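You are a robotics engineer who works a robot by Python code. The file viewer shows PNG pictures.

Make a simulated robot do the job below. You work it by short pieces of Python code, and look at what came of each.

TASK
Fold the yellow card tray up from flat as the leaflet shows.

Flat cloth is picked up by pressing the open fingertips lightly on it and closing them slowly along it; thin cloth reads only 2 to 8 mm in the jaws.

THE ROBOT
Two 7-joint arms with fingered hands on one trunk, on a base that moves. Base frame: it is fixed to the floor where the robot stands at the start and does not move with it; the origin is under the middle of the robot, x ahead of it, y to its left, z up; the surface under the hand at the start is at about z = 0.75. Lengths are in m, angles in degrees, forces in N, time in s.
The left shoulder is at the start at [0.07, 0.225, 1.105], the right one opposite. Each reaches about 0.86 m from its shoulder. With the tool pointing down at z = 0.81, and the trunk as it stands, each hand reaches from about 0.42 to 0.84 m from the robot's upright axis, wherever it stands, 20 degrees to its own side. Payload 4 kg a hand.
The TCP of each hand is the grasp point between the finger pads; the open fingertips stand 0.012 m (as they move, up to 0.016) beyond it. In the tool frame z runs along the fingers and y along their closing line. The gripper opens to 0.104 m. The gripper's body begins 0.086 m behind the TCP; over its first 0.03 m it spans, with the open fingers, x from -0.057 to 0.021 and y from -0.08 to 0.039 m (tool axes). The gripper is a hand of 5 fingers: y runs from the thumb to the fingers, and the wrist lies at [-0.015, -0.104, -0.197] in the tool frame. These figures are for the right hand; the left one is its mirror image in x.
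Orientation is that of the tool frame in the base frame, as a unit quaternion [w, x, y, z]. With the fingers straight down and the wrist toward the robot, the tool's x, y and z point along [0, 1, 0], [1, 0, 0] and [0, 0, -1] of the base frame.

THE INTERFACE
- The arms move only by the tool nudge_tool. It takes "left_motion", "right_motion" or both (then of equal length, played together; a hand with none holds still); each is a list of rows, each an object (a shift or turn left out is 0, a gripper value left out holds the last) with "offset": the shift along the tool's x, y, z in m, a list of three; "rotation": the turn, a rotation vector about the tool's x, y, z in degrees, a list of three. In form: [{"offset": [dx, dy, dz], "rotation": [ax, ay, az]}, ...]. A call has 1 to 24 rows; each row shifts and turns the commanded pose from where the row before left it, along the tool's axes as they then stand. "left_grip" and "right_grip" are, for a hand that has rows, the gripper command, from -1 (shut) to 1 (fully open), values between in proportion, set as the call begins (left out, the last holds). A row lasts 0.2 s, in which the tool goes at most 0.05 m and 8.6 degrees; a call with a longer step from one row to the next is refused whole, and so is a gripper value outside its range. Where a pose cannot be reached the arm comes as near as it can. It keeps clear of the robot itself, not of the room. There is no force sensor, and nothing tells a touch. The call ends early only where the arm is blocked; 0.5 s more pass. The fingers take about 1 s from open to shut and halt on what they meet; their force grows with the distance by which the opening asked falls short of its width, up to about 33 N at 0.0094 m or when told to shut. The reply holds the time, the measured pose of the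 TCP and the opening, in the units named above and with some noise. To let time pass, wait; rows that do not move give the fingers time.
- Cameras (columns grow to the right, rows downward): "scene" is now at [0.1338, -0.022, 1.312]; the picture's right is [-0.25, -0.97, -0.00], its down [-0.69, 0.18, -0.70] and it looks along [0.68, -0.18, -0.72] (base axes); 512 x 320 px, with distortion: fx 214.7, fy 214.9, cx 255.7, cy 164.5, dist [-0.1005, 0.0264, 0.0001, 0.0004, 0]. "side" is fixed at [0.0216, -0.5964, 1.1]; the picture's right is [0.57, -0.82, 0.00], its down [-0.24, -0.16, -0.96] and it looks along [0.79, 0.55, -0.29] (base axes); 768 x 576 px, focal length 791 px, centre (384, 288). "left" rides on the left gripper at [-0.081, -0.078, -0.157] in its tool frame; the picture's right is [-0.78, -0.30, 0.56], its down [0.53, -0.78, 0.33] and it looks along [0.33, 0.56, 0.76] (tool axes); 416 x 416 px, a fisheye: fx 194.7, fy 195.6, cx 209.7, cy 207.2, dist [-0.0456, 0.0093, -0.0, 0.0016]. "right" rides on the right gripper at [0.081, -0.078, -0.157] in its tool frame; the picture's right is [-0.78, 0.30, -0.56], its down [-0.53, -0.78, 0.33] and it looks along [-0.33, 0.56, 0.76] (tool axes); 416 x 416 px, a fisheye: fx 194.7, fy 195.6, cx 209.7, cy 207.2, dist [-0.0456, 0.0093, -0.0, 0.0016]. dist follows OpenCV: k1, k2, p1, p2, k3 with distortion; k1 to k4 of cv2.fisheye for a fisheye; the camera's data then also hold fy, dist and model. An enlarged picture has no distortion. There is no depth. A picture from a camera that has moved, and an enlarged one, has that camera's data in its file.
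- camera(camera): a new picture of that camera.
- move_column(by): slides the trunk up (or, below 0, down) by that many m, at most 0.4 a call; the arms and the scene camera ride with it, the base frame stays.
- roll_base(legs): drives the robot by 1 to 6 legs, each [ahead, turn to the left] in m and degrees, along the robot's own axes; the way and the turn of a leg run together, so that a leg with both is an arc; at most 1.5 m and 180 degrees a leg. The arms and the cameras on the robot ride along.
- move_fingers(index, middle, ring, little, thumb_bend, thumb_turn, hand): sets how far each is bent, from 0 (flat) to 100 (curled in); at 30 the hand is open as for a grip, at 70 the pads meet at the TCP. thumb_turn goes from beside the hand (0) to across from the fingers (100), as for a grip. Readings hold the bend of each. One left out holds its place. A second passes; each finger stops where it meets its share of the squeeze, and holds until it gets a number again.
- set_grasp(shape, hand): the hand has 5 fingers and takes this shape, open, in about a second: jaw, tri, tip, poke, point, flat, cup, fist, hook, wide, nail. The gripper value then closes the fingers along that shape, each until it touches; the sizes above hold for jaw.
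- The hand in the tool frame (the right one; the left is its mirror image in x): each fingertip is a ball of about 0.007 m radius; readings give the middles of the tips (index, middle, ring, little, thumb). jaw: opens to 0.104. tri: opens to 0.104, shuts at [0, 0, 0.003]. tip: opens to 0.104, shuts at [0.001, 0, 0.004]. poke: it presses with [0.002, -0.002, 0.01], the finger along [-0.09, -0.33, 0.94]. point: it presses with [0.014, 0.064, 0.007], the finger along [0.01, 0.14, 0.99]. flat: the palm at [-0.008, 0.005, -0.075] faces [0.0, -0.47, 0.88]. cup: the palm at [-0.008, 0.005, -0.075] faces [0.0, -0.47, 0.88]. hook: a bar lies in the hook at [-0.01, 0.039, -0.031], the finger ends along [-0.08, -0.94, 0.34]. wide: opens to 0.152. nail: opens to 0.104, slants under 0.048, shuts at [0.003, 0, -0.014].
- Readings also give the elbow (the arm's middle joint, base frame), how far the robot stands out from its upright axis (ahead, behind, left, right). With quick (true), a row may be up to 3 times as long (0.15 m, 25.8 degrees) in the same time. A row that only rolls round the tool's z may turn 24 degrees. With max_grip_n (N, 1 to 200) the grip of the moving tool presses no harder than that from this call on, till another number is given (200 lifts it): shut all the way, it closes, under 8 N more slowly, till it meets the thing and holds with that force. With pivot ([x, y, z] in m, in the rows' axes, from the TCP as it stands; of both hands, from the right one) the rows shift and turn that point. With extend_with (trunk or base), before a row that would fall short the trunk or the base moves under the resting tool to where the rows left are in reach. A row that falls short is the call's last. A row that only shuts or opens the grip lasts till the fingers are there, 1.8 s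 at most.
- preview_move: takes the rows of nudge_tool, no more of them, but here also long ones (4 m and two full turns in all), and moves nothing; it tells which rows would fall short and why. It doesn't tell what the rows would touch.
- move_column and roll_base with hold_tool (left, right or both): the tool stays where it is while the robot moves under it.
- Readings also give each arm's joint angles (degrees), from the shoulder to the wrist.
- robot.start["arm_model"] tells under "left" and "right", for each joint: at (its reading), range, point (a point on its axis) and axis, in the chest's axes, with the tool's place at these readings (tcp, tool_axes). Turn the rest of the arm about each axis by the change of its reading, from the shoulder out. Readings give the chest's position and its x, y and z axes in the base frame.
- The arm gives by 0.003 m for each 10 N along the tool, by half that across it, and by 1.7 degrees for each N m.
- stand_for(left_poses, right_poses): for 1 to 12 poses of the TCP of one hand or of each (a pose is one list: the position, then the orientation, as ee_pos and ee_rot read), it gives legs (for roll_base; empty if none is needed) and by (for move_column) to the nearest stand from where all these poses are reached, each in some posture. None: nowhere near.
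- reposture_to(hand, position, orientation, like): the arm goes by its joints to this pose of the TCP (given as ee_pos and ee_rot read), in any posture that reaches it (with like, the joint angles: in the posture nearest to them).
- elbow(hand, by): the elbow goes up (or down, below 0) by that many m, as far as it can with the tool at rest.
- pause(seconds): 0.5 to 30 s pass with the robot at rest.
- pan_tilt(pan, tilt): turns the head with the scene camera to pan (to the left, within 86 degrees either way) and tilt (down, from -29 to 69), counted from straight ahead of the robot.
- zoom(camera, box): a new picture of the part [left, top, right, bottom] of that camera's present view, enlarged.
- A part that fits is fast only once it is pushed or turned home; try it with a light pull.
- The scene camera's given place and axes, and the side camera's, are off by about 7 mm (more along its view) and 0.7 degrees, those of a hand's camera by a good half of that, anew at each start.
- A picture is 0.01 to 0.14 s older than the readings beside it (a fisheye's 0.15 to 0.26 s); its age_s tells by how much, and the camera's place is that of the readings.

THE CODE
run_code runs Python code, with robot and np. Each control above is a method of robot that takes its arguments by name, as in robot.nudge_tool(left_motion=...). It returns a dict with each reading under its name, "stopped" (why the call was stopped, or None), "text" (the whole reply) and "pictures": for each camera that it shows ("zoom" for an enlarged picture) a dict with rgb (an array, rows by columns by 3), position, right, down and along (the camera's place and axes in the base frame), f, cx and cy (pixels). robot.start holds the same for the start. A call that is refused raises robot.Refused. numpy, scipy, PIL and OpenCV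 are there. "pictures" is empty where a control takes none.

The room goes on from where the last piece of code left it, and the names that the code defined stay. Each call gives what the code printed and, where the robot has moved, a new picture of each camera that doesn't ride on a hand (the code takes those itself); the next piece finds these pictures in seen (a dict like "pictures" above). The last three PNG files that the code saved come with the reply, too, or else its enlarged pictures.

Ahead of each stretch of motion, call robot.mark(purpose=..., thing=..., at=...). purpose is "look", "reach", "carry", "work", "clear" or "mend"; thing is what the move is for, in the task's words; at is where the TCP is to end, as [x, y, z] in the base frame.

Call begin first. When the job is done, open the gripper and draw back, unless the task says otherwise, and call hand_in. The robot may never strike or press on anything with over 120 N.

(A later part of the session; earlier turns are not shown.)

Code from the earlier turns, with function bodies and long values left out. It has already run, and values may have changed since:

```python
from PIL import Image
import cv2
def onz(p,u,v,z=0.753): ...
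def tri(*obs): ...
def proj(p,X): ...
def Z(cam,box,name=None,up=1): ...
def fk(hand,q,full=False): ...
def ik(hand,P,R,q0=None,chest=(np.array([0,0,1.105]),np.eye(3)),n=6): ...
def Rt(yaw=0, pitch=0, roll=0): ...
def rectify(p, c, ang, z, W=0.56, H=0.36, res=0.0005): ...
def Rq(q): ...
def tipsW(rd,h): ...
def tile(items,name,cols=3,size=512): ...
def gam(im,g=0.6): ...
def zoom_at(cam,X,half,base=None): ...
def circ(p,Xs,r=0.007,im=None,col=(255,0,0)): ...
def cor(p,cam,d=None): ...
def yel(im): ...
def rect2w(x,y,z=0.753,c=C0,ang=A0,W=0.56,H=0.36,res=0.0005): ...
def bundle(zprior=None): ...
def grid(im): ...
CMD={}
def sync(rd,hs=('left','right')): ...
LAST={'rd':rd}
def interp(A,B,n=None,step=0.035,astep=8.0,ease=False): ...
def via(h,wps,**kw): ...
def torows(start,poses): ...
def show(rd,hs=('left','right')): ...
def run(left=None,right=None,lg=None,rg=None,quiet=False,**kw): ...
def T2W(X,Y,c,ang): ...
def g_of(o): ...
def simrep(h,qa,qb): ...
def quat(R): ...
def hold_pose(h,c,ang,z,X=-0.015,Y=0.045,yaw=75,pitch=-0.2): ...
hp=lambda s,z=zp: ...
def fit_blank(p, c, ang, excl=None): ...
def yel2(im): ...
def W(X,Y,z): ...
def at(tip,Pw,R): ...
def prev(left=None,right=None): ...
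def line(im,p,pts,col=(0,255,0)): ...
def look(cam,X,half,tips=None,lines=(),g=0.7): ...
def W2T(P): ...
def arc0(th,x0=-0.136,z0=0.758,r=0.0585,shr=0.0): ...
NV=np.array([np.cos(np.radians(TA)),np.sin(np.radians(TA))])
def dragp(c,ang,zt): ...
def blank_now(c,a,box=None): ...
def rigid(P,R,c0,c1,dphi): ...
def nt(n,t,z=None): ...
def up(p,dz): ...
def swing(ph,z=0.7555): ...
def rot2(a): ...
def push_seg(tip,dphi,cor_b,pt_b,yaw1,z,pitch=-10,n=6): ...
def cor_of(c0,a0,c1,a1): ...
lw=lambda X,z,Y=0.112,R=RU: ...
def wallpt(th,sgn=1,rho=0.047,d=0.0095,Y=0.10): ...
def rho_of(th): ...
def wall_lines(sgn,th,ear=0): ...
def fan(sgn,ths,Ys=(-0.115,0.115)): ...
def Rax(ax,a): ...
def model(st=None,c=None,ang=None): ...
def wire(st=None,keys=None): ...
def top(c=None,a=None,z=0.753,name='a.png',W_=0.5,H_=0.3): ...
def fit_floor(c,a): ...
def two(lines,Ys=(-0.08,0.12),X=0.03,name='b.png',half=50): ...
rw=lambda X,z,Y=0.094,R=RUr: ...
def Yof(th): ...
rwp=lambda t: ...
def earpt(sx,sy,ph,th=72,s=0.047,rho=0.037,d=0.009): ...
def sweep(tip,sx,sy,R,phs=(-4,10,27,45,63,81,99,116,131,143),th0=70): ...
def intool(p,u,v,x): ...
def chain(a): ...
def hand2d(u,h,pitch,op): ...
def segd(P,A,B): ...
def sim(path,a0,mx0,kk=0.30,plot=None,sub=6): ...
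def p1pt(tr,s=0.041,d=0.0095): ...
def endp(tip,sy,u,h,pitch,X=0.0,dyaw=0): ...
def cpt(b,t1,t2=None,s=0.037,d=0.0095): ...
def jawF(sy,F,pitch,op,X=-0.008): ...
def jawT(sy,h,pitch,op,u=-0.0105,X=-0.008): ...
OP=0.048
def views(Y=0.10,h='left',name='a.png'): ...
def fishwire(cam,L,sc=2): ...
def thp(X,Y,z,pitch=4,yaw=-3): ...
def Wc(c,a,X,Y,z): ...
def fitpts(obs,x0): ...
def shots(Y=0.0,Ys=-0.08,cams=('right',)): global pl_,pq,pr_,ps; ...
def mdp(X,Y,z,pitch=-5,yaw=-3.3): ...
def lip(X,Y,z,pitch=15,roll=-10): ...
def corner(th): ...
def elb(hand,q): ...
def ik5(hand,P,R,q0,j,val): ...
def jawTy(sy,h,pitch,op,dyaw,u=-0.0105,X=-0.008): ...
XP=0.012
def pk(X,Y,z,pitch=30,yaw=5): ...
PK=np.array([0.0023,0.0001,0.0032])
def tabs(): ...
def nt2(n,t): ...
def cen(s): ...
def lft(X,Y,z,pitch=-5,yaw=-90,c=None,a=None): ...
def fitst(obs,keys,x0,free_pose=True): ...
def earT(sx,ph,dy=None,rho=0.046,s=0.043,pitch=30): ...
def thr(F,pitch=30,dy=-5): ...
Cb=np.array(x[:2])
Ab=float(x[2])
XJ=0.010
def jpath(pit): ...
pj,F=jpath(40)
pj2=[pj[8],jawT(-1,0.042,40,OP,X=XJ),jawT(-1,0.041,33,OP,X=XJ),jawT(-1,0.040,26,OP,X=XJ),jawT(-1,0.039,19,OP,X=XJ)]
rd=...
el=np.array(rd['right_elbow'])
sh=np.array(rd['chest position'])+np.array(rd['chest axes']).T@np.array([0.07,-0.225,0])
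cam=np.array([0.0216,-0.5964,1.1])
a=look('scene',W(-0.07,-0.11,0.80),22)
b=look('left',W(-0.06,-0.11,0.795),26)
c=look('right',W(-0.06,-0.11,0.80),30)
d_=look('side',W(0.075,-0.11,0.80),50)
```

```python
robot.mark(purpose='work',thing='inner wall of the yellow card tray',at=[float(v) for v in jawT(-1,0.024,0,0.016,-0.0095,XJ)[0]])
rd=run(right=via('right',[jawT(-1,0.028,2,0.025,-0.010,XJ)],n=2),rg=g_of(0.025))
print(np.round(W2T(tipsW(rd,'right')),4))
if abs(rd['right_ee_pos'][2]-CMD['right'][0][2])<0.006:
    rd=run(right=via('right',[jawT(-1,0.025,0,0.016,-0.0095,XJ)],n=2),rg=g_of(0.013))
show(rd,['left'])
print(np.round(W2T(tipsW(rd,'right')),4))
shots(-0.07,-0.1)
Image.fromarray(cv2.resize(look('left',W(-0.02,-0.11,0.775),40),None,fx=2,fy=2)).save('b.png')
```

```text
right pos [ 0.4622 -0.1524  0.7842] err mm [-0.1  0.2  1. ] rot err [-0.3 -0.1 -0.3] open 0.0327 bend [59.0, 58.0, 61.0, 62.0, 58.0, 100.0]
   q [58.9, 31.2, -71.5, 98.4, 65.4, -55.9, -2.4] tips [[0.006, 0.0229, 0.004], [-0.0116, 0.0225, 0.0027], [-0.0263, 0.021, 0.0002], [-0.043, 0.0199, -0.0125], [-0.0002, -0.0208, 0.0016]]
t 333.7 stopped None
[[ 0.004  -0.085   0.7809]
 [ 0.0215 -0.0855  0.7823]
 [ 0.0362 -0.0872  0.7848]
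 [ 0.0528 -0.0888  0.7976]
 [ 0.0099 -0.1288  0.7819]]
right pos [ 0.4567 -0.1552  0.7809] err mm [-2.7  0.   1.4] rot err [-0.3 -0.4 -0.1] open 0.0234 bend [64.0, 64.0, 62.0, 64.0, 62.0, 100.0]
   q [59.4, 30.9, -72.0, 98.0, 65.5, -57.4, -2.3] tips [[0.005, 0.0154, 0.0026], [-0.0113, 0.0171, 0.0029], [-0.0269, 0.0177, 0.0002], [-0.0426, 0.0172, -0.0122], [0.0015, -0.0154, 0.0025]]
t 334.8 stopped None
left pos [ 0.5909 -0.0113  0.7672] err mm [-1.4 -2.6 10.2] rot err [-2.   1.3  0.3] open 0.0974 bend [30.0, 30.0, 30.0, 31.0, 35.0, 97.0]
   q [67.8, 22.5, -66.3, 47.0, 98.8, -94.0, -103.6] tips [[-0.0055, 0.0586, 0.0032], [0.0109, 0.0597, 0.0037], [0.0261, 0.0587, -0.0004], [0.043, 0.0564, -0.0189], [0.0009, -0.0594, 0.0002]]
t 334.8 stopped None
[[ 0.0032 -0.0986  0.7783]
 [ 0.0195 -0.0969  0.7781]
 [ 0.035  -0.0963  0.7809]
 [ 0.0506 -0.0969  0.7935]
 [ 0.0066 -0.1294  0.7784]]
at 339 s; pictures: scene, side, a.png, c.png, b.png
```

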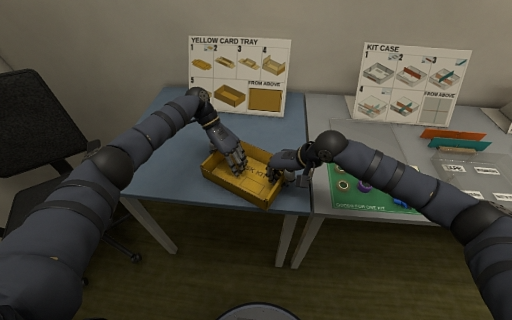

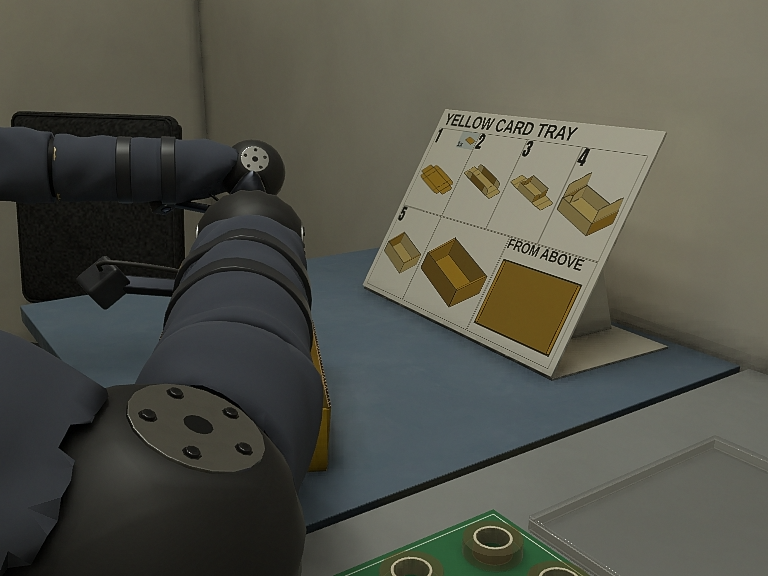

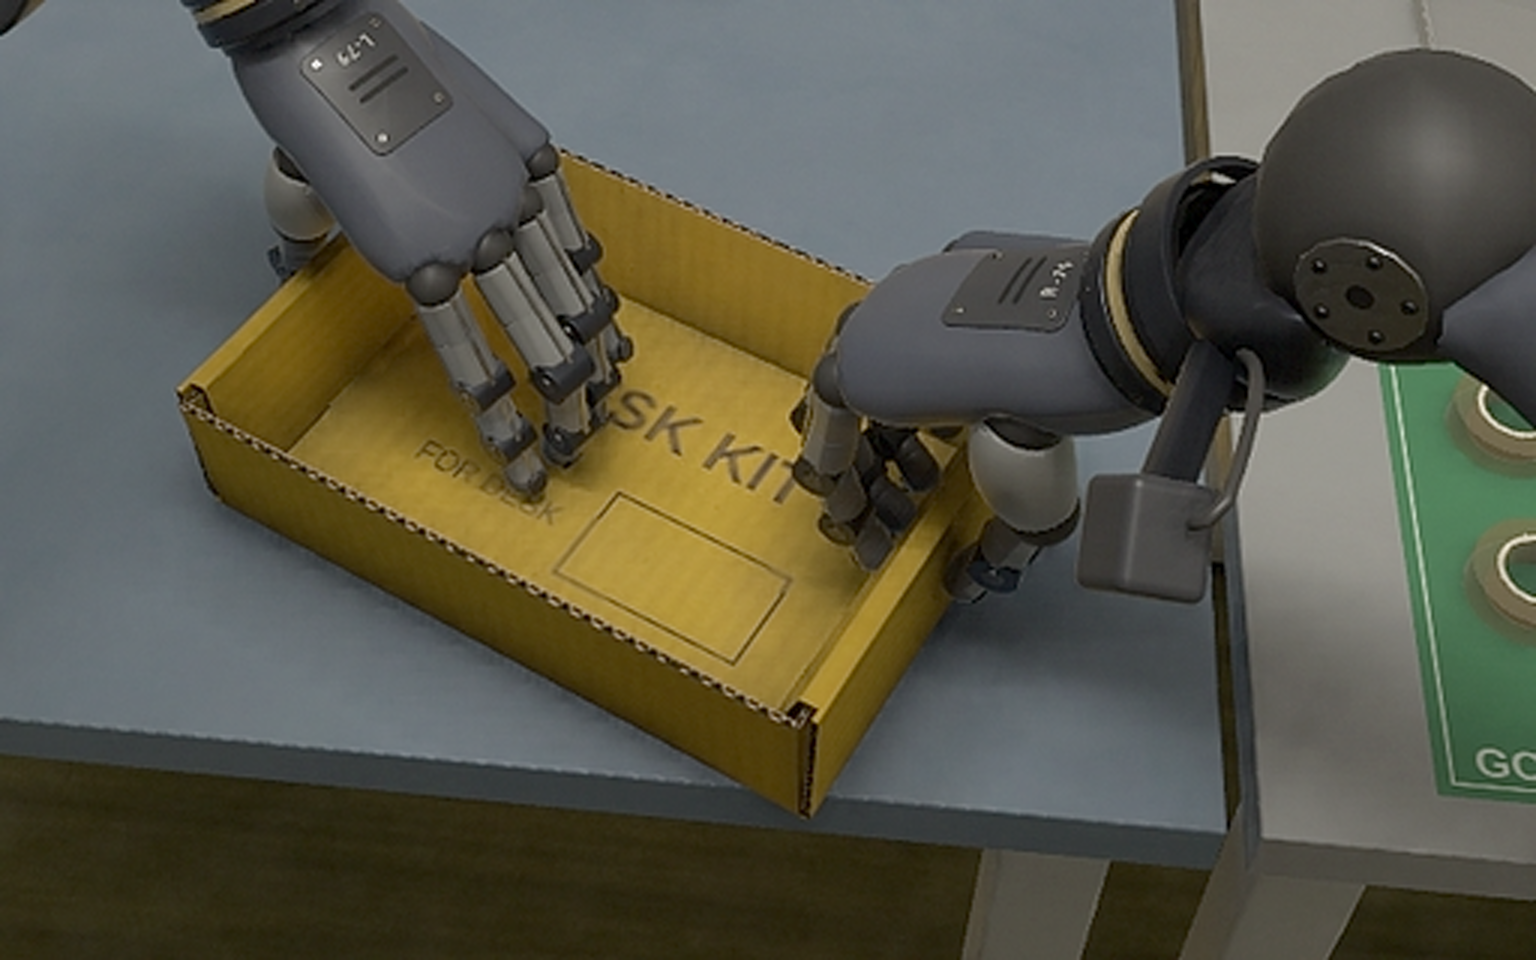

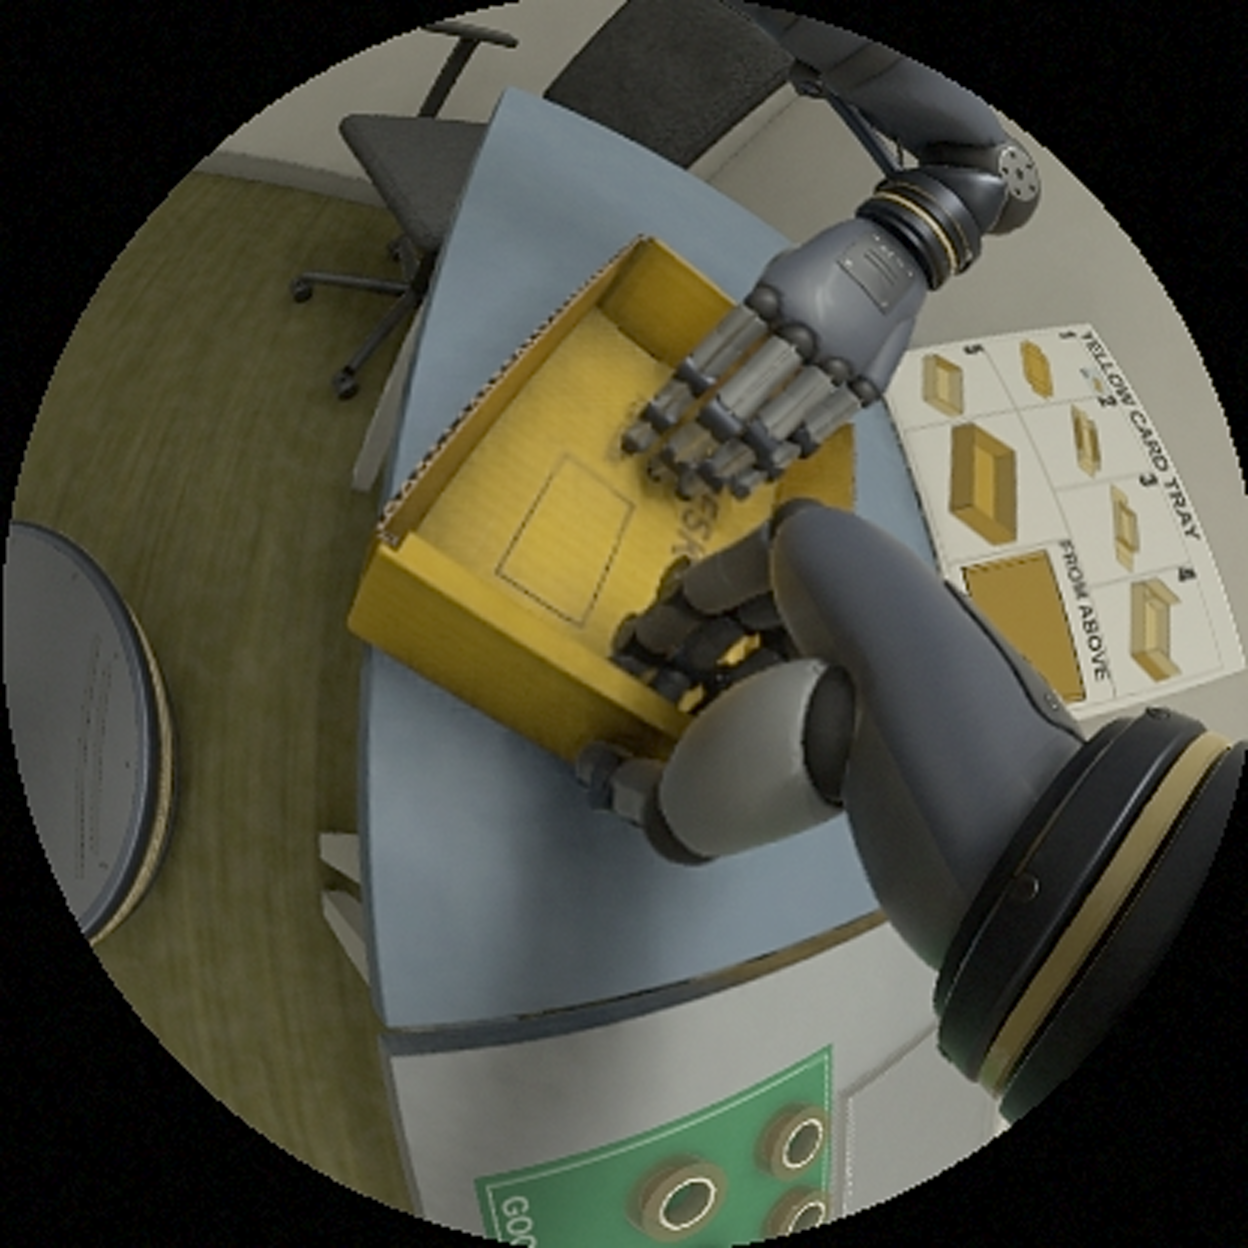

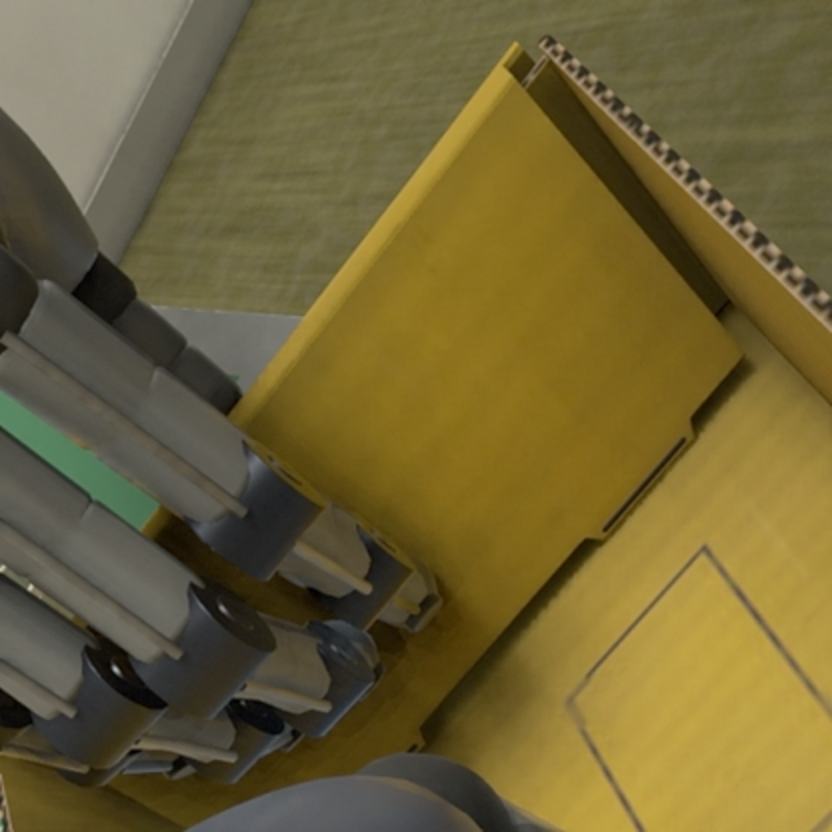

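```python
tg=jawT(-1,0.023,0,0.010,-0.009,XJ)
robot.mark(purpose='work',thing='inner wall of the yellow card tray, tabs to their slots',at=[float(v) for v in tg[0]])
rd=run(right=via('right',[tg],n=2)+[tg],rg=-1); show(rd,['left'])
print(np.round(W2T(tipsW(rd,'right')),4))
shots(-0.07,-0.1)
Image.fromarray(cv2.resize(look('left',W(-0.04,-0.11,0.765),25),None,fx=2,fy=2)).save('b.png')
```

```text
right pos [ 0.4561 -0.1566  0.7795] err mm [-1.5  0.3  2. ] rot err [-0.1 -0.3 -0. ] open 0.0119 bend [70.0, 69.0, 68.0, 68.0, 66.0, 100.0]
   q [59.1, 31.4, -72.0, 98.5, 65.6, -57.2, -2.5] tips [[0.0015, 0.0092, 0.0021], [-0.0106, 0.0096, 0.0021], [-0.0276, 0.0111, -0.0018], [-0.0424, 0.0121, -0.0119], [-0.0015, -0.0082, 0.0009]]
t 340.3 stopped None
left pos [ 0.5908 -0.0109  0.7672] err mm [-1.5 -2.2 10.2] rot err [-2.   1.2  0.5] open 0.0968 bend [30.0, 31.0, 30.0, 31.0, 35.0, 97.0]
   q [67.8, 22.5, -66.3, 47.0, 98.7, -93.9, -103.6] tips [[-0.0055, 0.0586, 0.0032], [0.0114, 0.058, 0.0041], [0.0261, 0.0587, -0.0004], [0.043, 0.0564, -0.0189], [0.0009, -0.0594, 0.0002]]
t 340.3 stopped None
[[ 0.0072 -0.1062  0.7774]
 [ 0.0193 -0.1058  0.7775]
 [ 0.0363 -0.1043  0.7815]
 [ 0.0511 -0.1033  0.7917]
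 [ 0.0102 -0.1236  0.7786]]
at 345 s; pictures: scene, side, a.png, c.png, b.png
```

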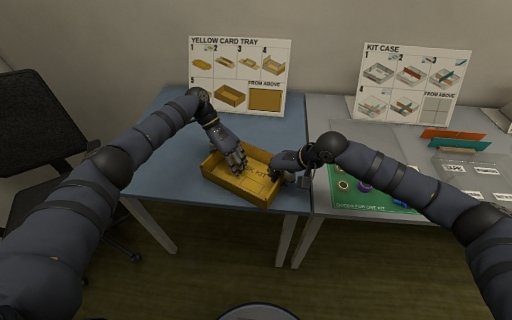

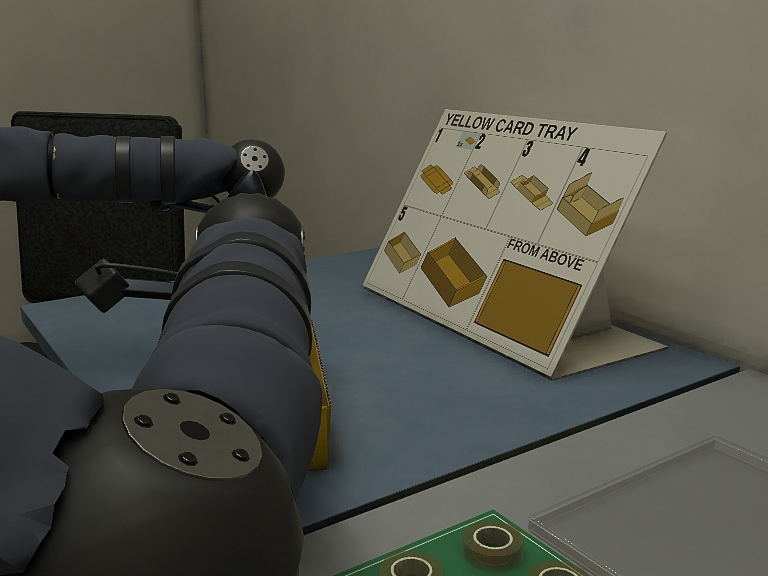

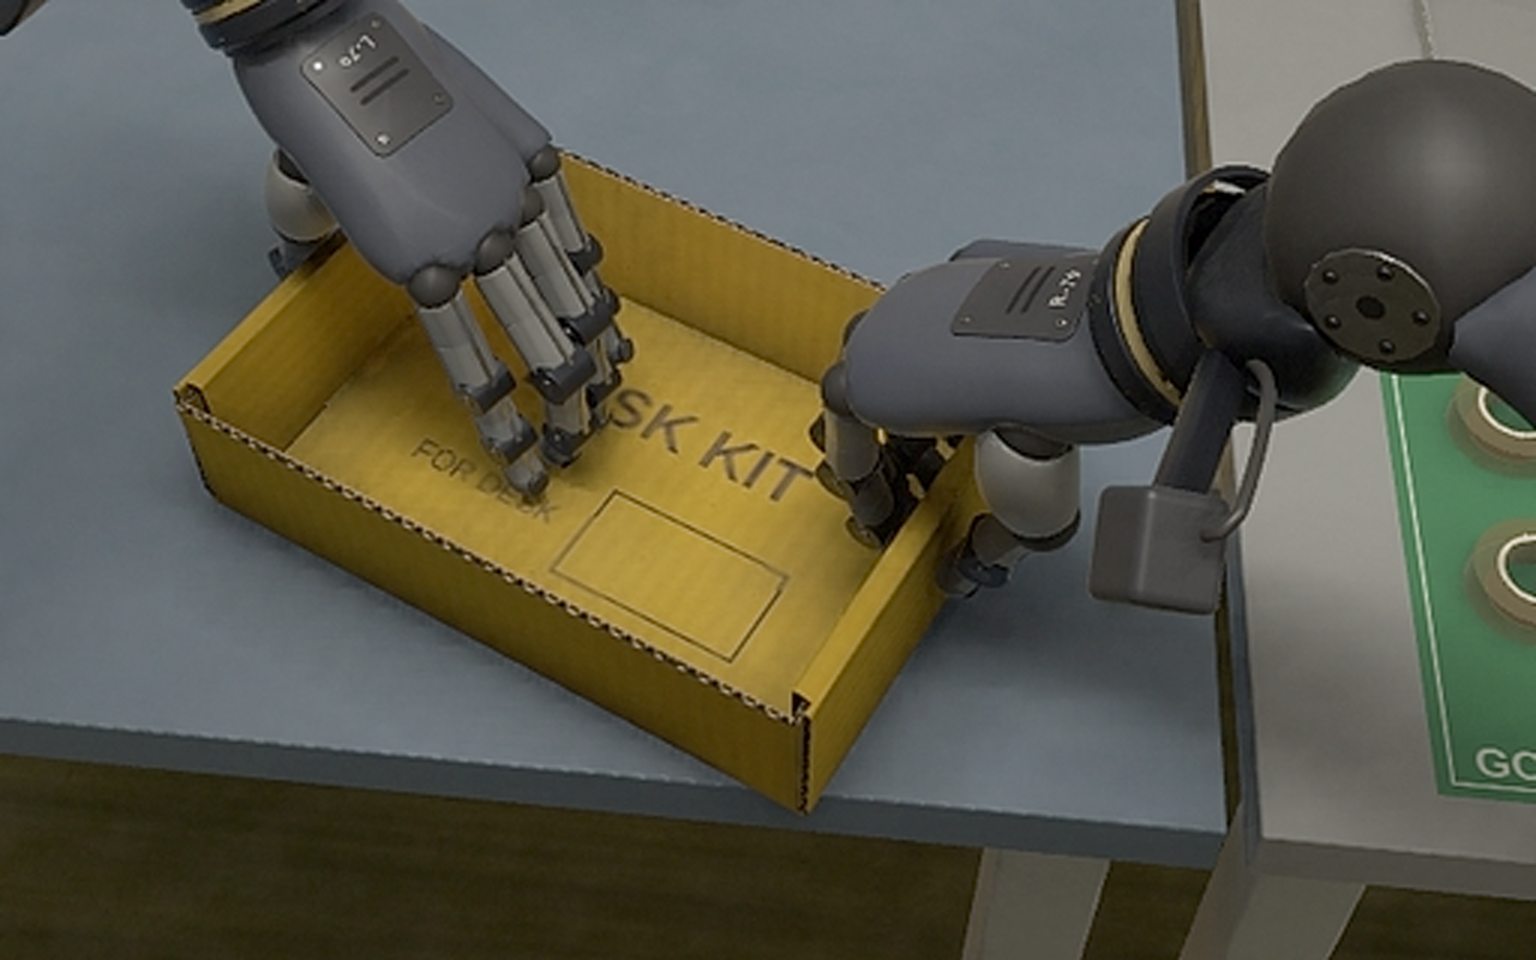

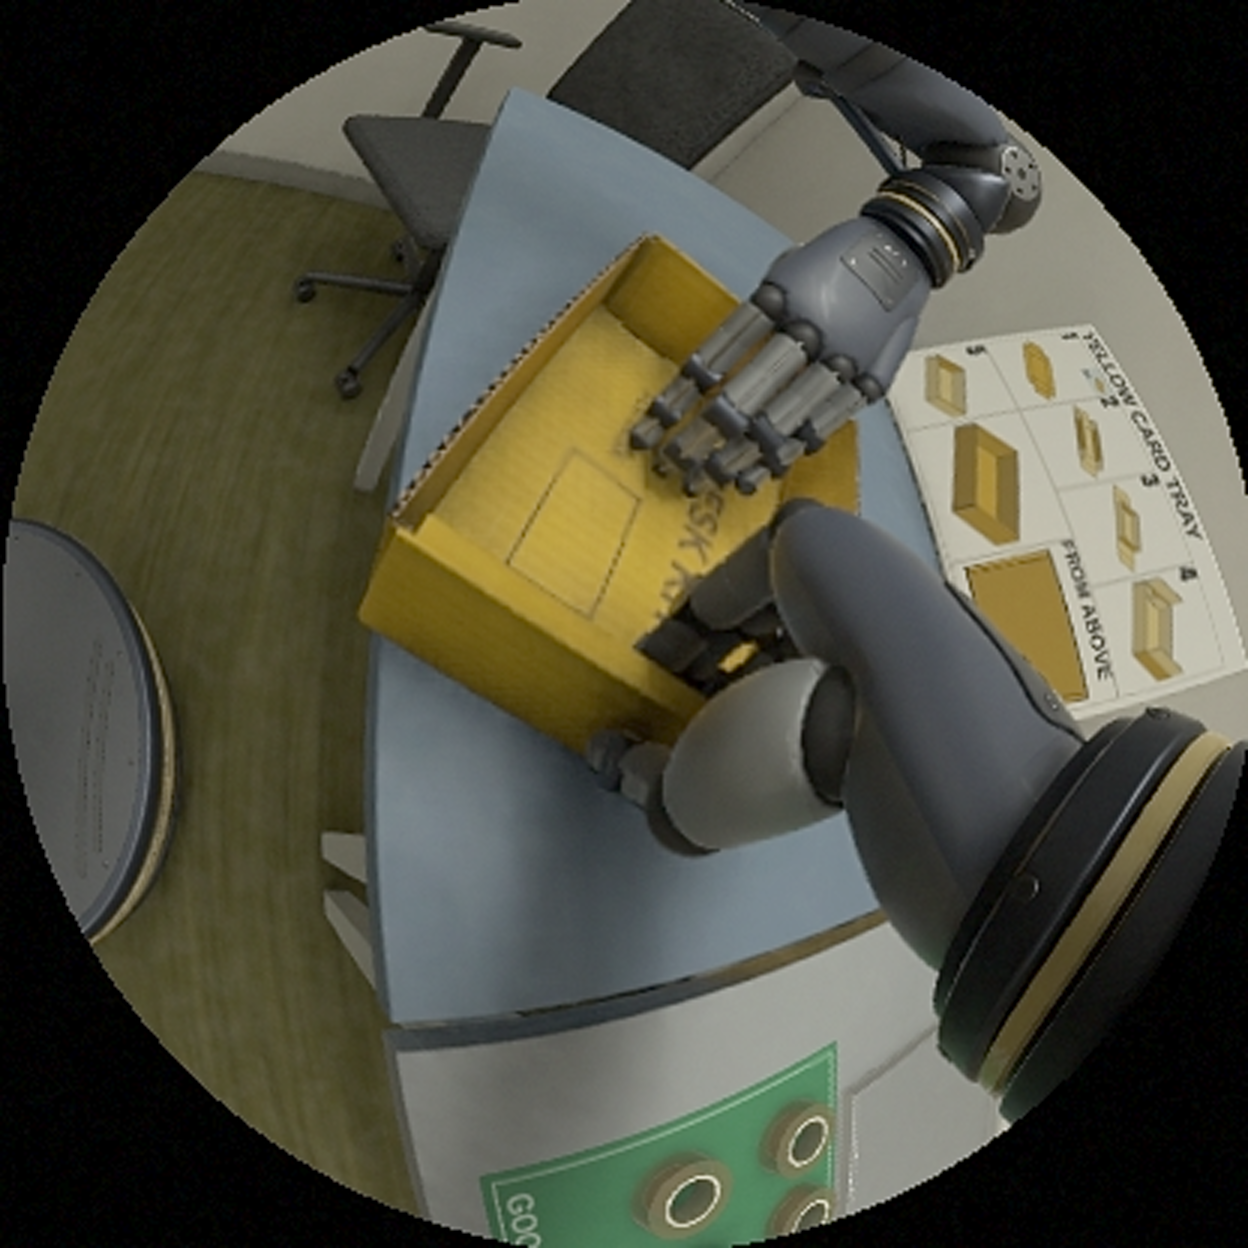

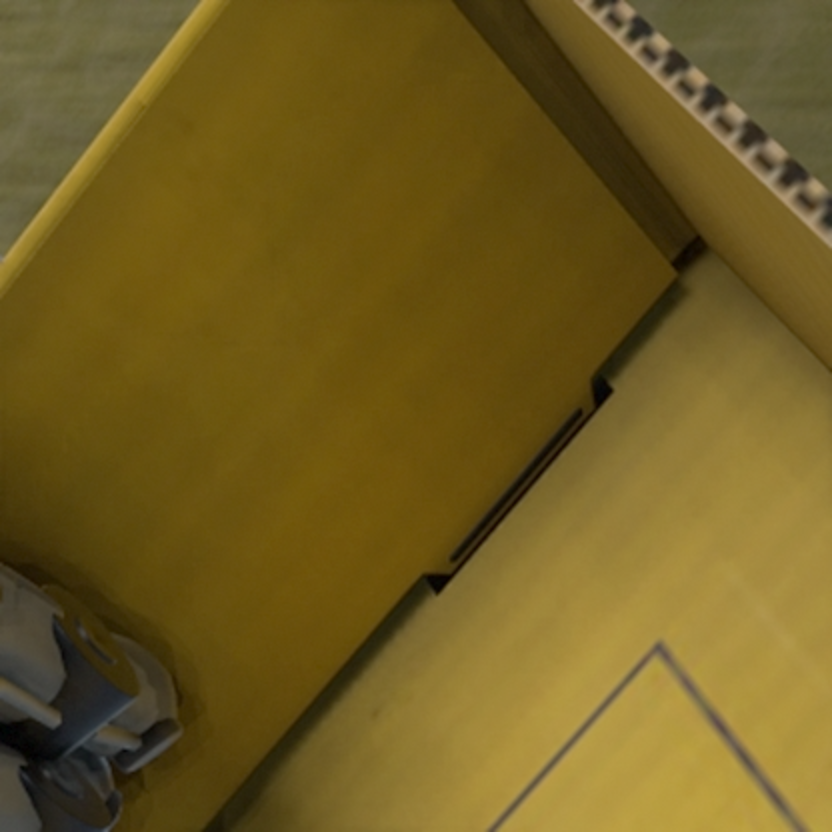

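```python
print(XP)
SH=np.r_[NV[:2]*0.040,0]
PKL=PK*[-1,1,1]
def pkl(X,Y,z,pitch=30,yaw=-5,d=0): return at(PKL,W(X,Y,z)+d,Rt(Ab+yaw,pitch))
Pl,Rl=CMD['left']
ups=[(Pl+[0,0,dz],Rl) for dz in (0.025,0.065,0.100)]
pre=pkl(-0.055,-0.110,0.855,d=SH)
midp=(W(-0.035,0.02,0.885)+SH,Rt(Ab-45,15))
path=interp(ups[-1],midp,n=7)+interp(midp,pre,n=7)
CP=np.array(rd['chest position']); CA=np.array(rd['chest axes']).T
q=np.array(rd['left_joint angles'])
for P,R in ups+path+[pkl(-0.038,-0.112,0.809,d=SH)]:
    q,e=ik5('left',P,R,q,2,-66); print(np.round(W2T(P-SH),3),q.round(0),round(e,1))
prev(left=ups+path+[pkl(-0.040,-0.112,0.83,d=SH),pkl(-0.038,-0.112,0.809,d=SH)])
```

```text
0.012
[[-0.042  0.068  0.782]] [  69.   23.  -66.   50.   97.  -95. -101.] 0.0
[[-0.042  0.068  0.822]] [ 72.  24. -66.  53.  99. -98. -97.] 0.0
[[-0.042  0.068  0.857]] [  75.   25.  -66.   54.  101. -100.  -95.] 0.0
[[-0.041  0.061  0.861]] [ 74.  28. -66.  59. 105. -95. -88.] 0.0
[[-0.04   0.054  0.865]] [ 73.  32. -66.  63. 107. -89. -81.] 0.0
[[-0.039  0.047  0.869]] [ 72.  35. -66.  68. 109. -82. -74.] 0.0
[[-0.038  0.04   0.873]] [ 71.  38. -66.  74. 110. -75. -66.] 0.0
[[-0.037  0.034  0.877]] [ 69.  41. -66.  79. 110. -68. -59.] 0.0
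[[-0.036  0.027  0.881]] [ 68.  44. -66.  85. 109. -61. -50.] 0.0
[[-0.035  0.02   0.885]] [ 67.  47. -66.  90. 105. -53. -41.] 0.0
[[-0.038  0.002  0.881]] [ 64.  49. -66.  98.  97. -46. -30.] 0.0
[[-0.041 -0.016  0.877]] [ 61.  50. -66. 105.  84. -40. -15.] 0.0
[[-0.044 -0.035  0.873]] [ 58.  50. -66. 111.  68. -37.   2.] 0.0
[[-0.047 -0.053  0.869]] [ 55.  49. -66. 116.  49. -38.  21.] 0.0
[[-0.05  -0.071  0.866]] [ 51.  47. -66. 121.  32. -42.  37.] 0.0
[[-0.053 -0.089  0.862]] [ 48.  44. -66. 124.  18. -49.  48.] 0.0
[[-0.056 -0.108  0.858]] [ 43.  40. -66. 127.   6. -57.  55.] 0.0
[[-0.039 -0.11   0.812]] [ 38.  36. -66. 119.   0. -50.  55.] 0.0
every row is in reach
at 347 s; pictures: scene, side
```

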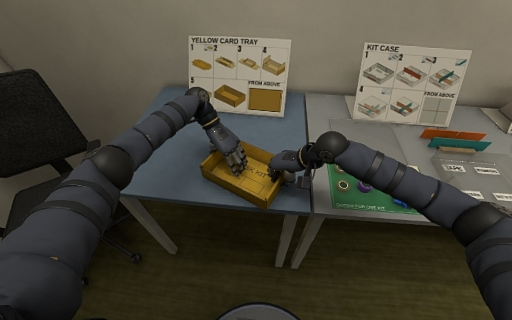

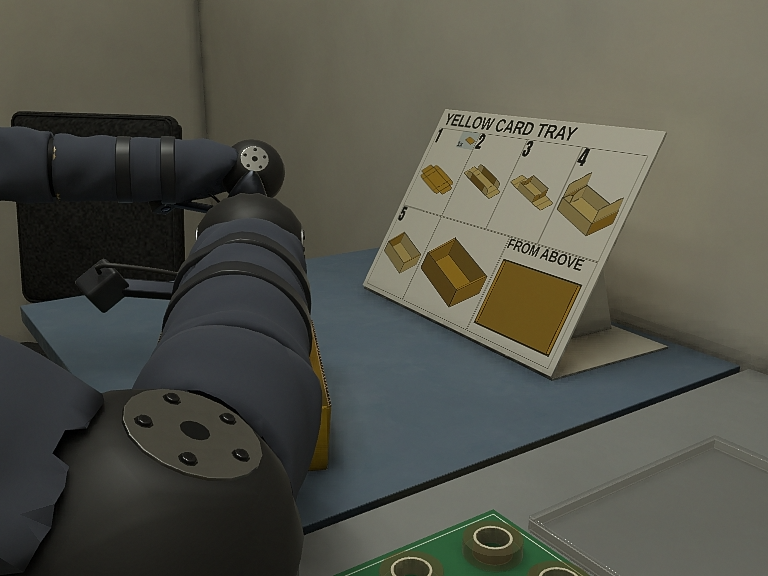

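```python
robot.mark(purpose='clear',thing='floor of the yellow card tray',at=[float(v) for v in ups[-1][0]])
rd=run(left=ups); show(rd,['right'])
print(np.round(W2T(tipsW(rd,'left')),4))
rd=robot.set_grasp(shape='poke',hand='left'); LAST['rd']=rd; show(rd,['left'])
print(np.round(W2T(tipsW(rd,'left')),4))
shots(-0.03,-0.05)
Image.fromarray(cv2.resize(look('left',W(-0.03,-0.11,0.765),25),None,fx=2,fy=2)).save('b.png')
```

```text
left pos [ 0.5897 -0.0079  0.8565] err mm [-2.6  0.8 -0.5] rot err [-0.1  0.1  0.2] open 0.0976 bend [30.0, 30.0, 30.0, 31.0, 35.0, 97.0]
   q [74.6, 26.1, -65.2, 56.5, 100.9, -100.2, -93.7] tips [[-0.0055, 0.0586, 0.0032], [0.0113, 0.0594, 0.0034], [0.0261, 0.0587, -0.0004], [0.043, 0.0564, -0.0189], [0.0009, -0.0594, 0.0002]]
t 347.9 stopped None
right pos [ 0.4582 -0.1576  0.7803] err mm [ 0.6 -0.7  2.8] rot err [-0.1 -0.5 -0. ] open 0.0105 bend [70.0, 69.0, 70.0, 68.0, 66.0, 100.0]
   q [59.2, 31.4, -71.9, 98.3, 65.6, -57.1, -2.6] tips [[0.0047, 0.0097, 0.0035], [-0.0122, 0.0092, 0.0027], [-0.0283, 0.0096, -0.0032], [-0.0424, 0.0121, -0.0119], [-0.0002, -0.0075, 0.0013]]
t 347.9 stopped None
[[-0.0228  0.0272  0.8484]
 [-0.0063  0.0238  0.8481]
 [ 0.0084  0.022   0.852 ]
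 [ 0.0252  0.0202  0.8706]
 [ 0.0013  0.1422  0.8613]]
left pos [ 0.59   -0.0082  0.8574] err mm [-2.3  0.5  0.4] rot err [-0.1  0.1  0.2] open 0.0 bend [67.0, 91.0, 92.0, 92.0, 100.0, 93.0]
   q [74.6, 25.9, -65.2, 56.3, 100.9, -100.3, -93.8] tips [[-0.0022, 0.0051, 0.0031], [0.0097, -0.0029, -0.0442], [0.0243, -0.0072, -0.051], [0.0387, -0.0081, -0.0556], [-0.0112, -0.0003, -0.0394]]
t 349.6 stopped None
[[-0.011   0.0794  0.8539]
 [ 0.0013  0.0815  0.9017]
 [ 0.0163  0.083   0.9088]
 [ 0.0306  0.0813  0.9135]
 [-0.0197  0.0825  0.8967]]
at 350 s; pictures: scene, side, a.png, c.png, b.png
```

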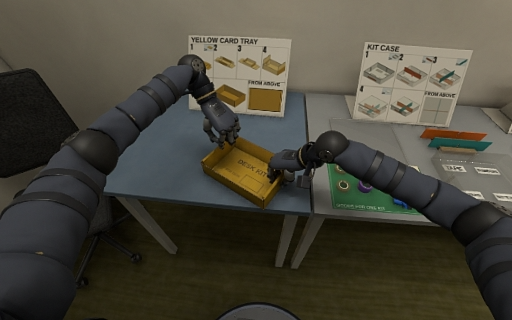

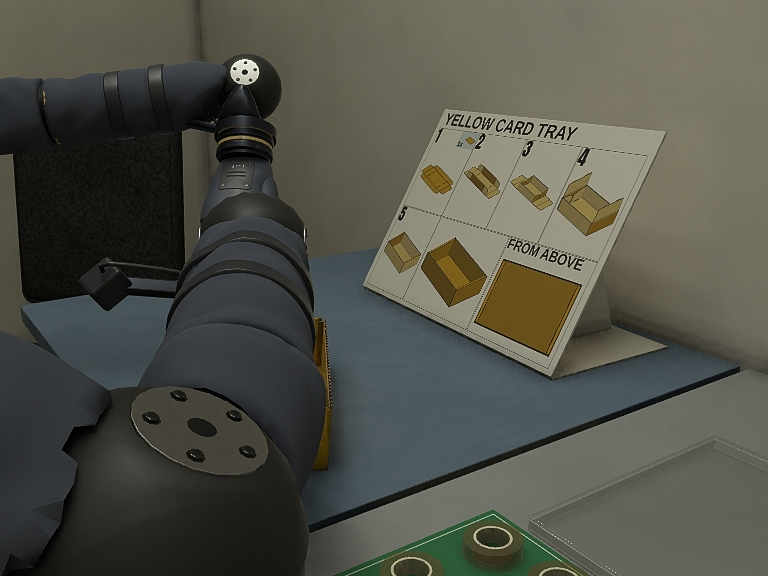

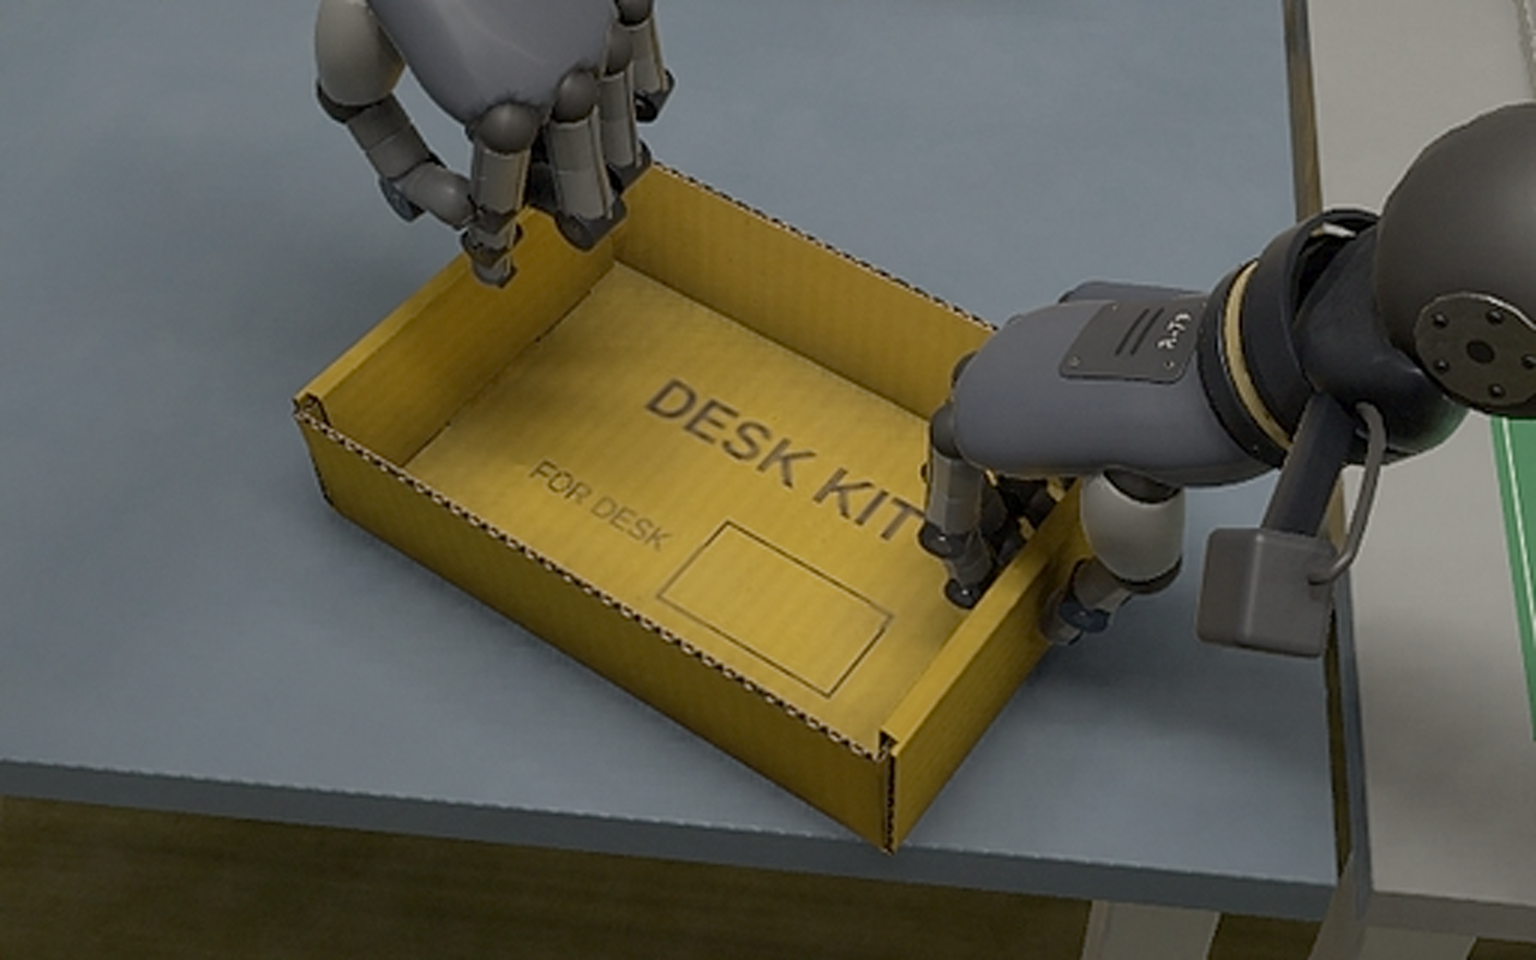

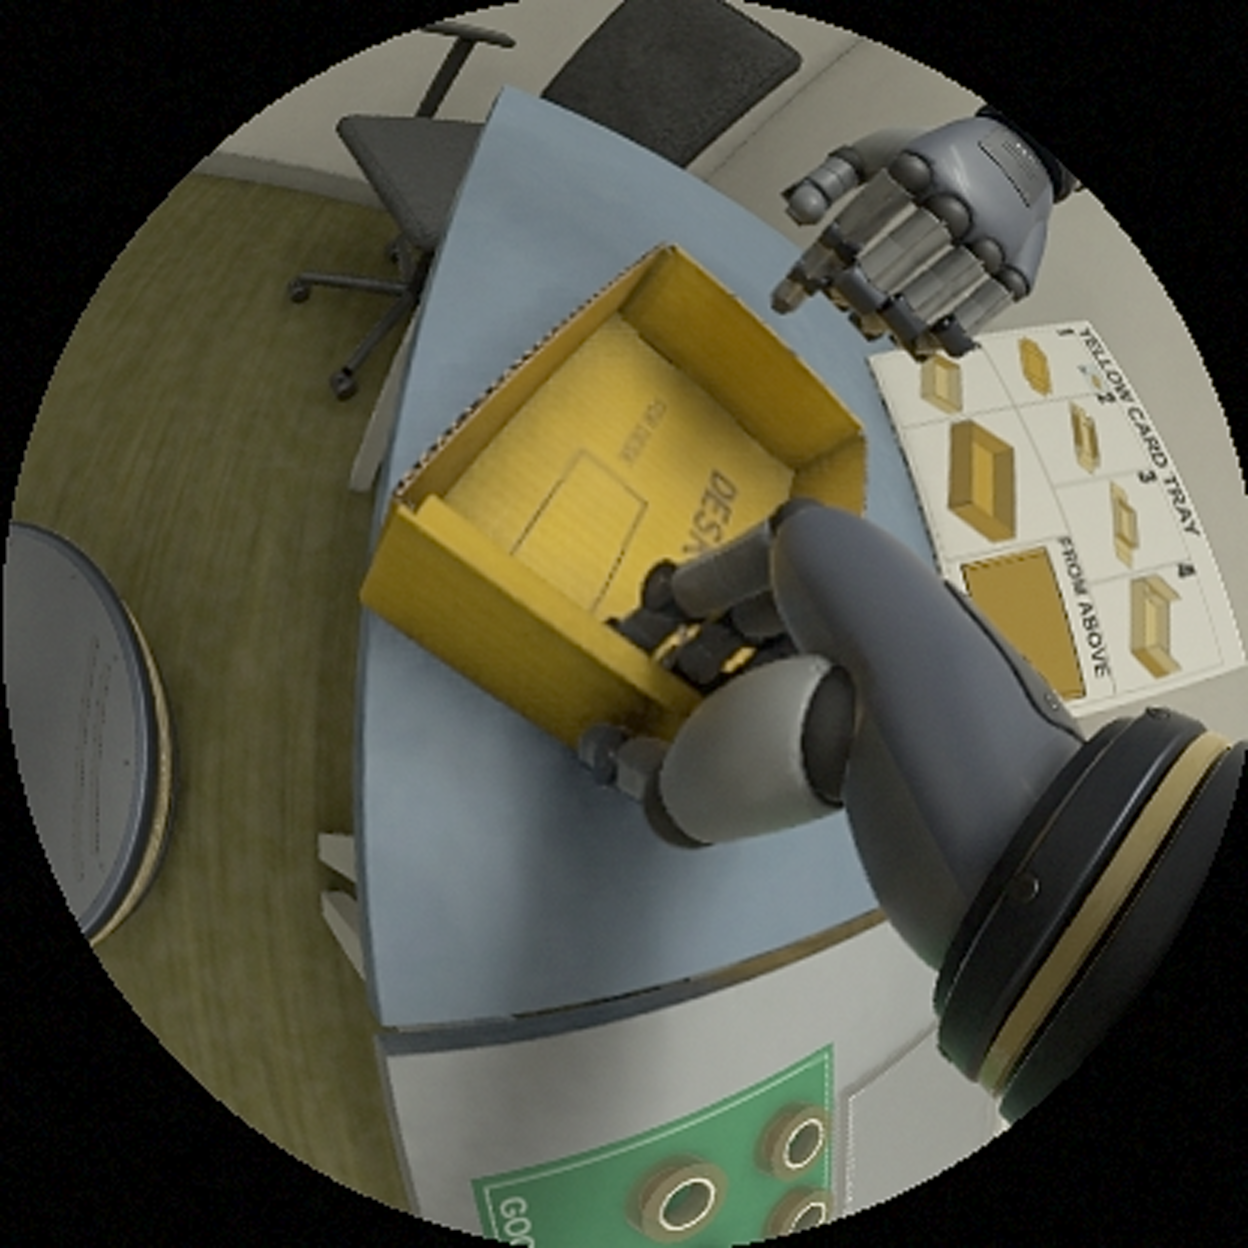

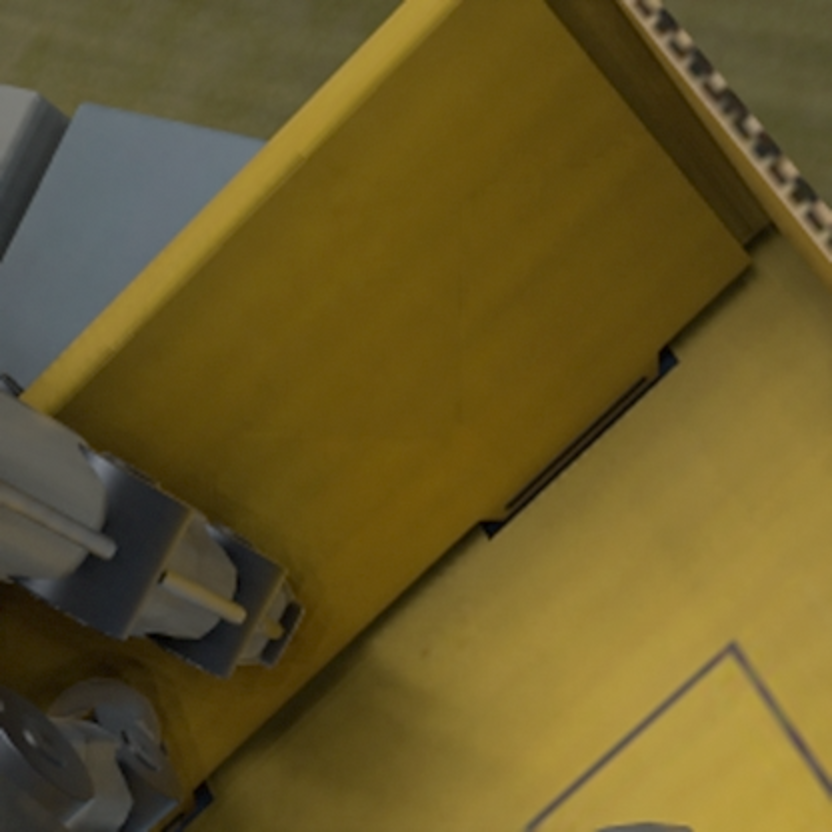

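```python
Pr,Rr=CMD['right']
sl=interp((Pr,Rr),(Pr+SH,Rr),n=9,ease=True)
path=interp(CMD['left'],midp,n=7)+interp(midp,pkl(-0.055,-0.107,0.850,d=SH),n=7)
if prev(left=path,right=sl):
    robot.mark(purpose='reach',thing='top of the inner wall of the yellow card tray',at=[float(v) for v in path[-1][0]])
    rd=run(left=path,right=sl)
    Cb=Cb+SH[:2]
    print(np.round(W2T(tipsW(rd,'left')),4)); print(np.round(W2T(tipsW(rd,'right')),4))
    shots(-0.02,-0.05)
    pl_=cor(robot.camera(camera='left')['pictures']['left'],'left'); Image.fromarray(cv2.resize(gam(pl_['rgb'],0.7),None,fx=3,fy=3,interpolation=cv2.INTER_CUBIC)).save('b.png')
```

```text
every row is in reach
left pos [ 0.4585 -0.1162  0.8525] err mm [ 1.8 -0.1 -0.2] rot err [-0.5  0.5  0. ] open 0.0 bend [71.0, 93.0, 95.0, 96.0, 100.0, 100.0]
   q [30.3, 34.5, -51.7, 126.6, 8.6, -56.6, 41.5] tips [[-0.0029, 0.001, 0.0031], [0.0085, -0.0034, -0.0469], [0.0252, -0.0069, -0.0547], [0.0377, -0.0078, -0.0608], [-0.0059, -0.0027, -0.0412]]
right pos [ 0.4965 -0.1718  0.7795] err mm [ 1.6 -0.4  2. ] rot err [-0.1 -0.3 -0.1] open 0.0073 bend [68.0, 69.0, 71.0, 71.0, 67.0, 100.0]
   q [61.0, 27.8, -70.8, 88.6, 70.1, -56.7, -9.8] tips [[0.0052, 0.0112, 0.0028], [-0.0111, 0.0099, 0.0029], [-0.027, 0.0083, -0.0025], [-0.0419, 0.0072, -0.0128], [0.0003, -0.0077, 0.0008]]
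t 352.9 stopped None
[[-0.053  -0.1065  0.8504]
 [-0.0807 -0.0921  0.8913]
 [-0.0862 -0.0748  0.8961]
 [-0.0889 -0.062   0.9007]
 [-0.0785 -0.1068  0.8869]]
[[ 0.0062 -0.1024  0.7767]
 [ 0.0225 -0.1037  0.7767]
 [ 0.0384 -0.1054  0.7822]
 [ 0.0532 -0.1065  0.7925]
 [ 0.0111 -0.1213  0.7787]]
at 353 s; pictures: scene, side, a.png, c.png, b.png
```

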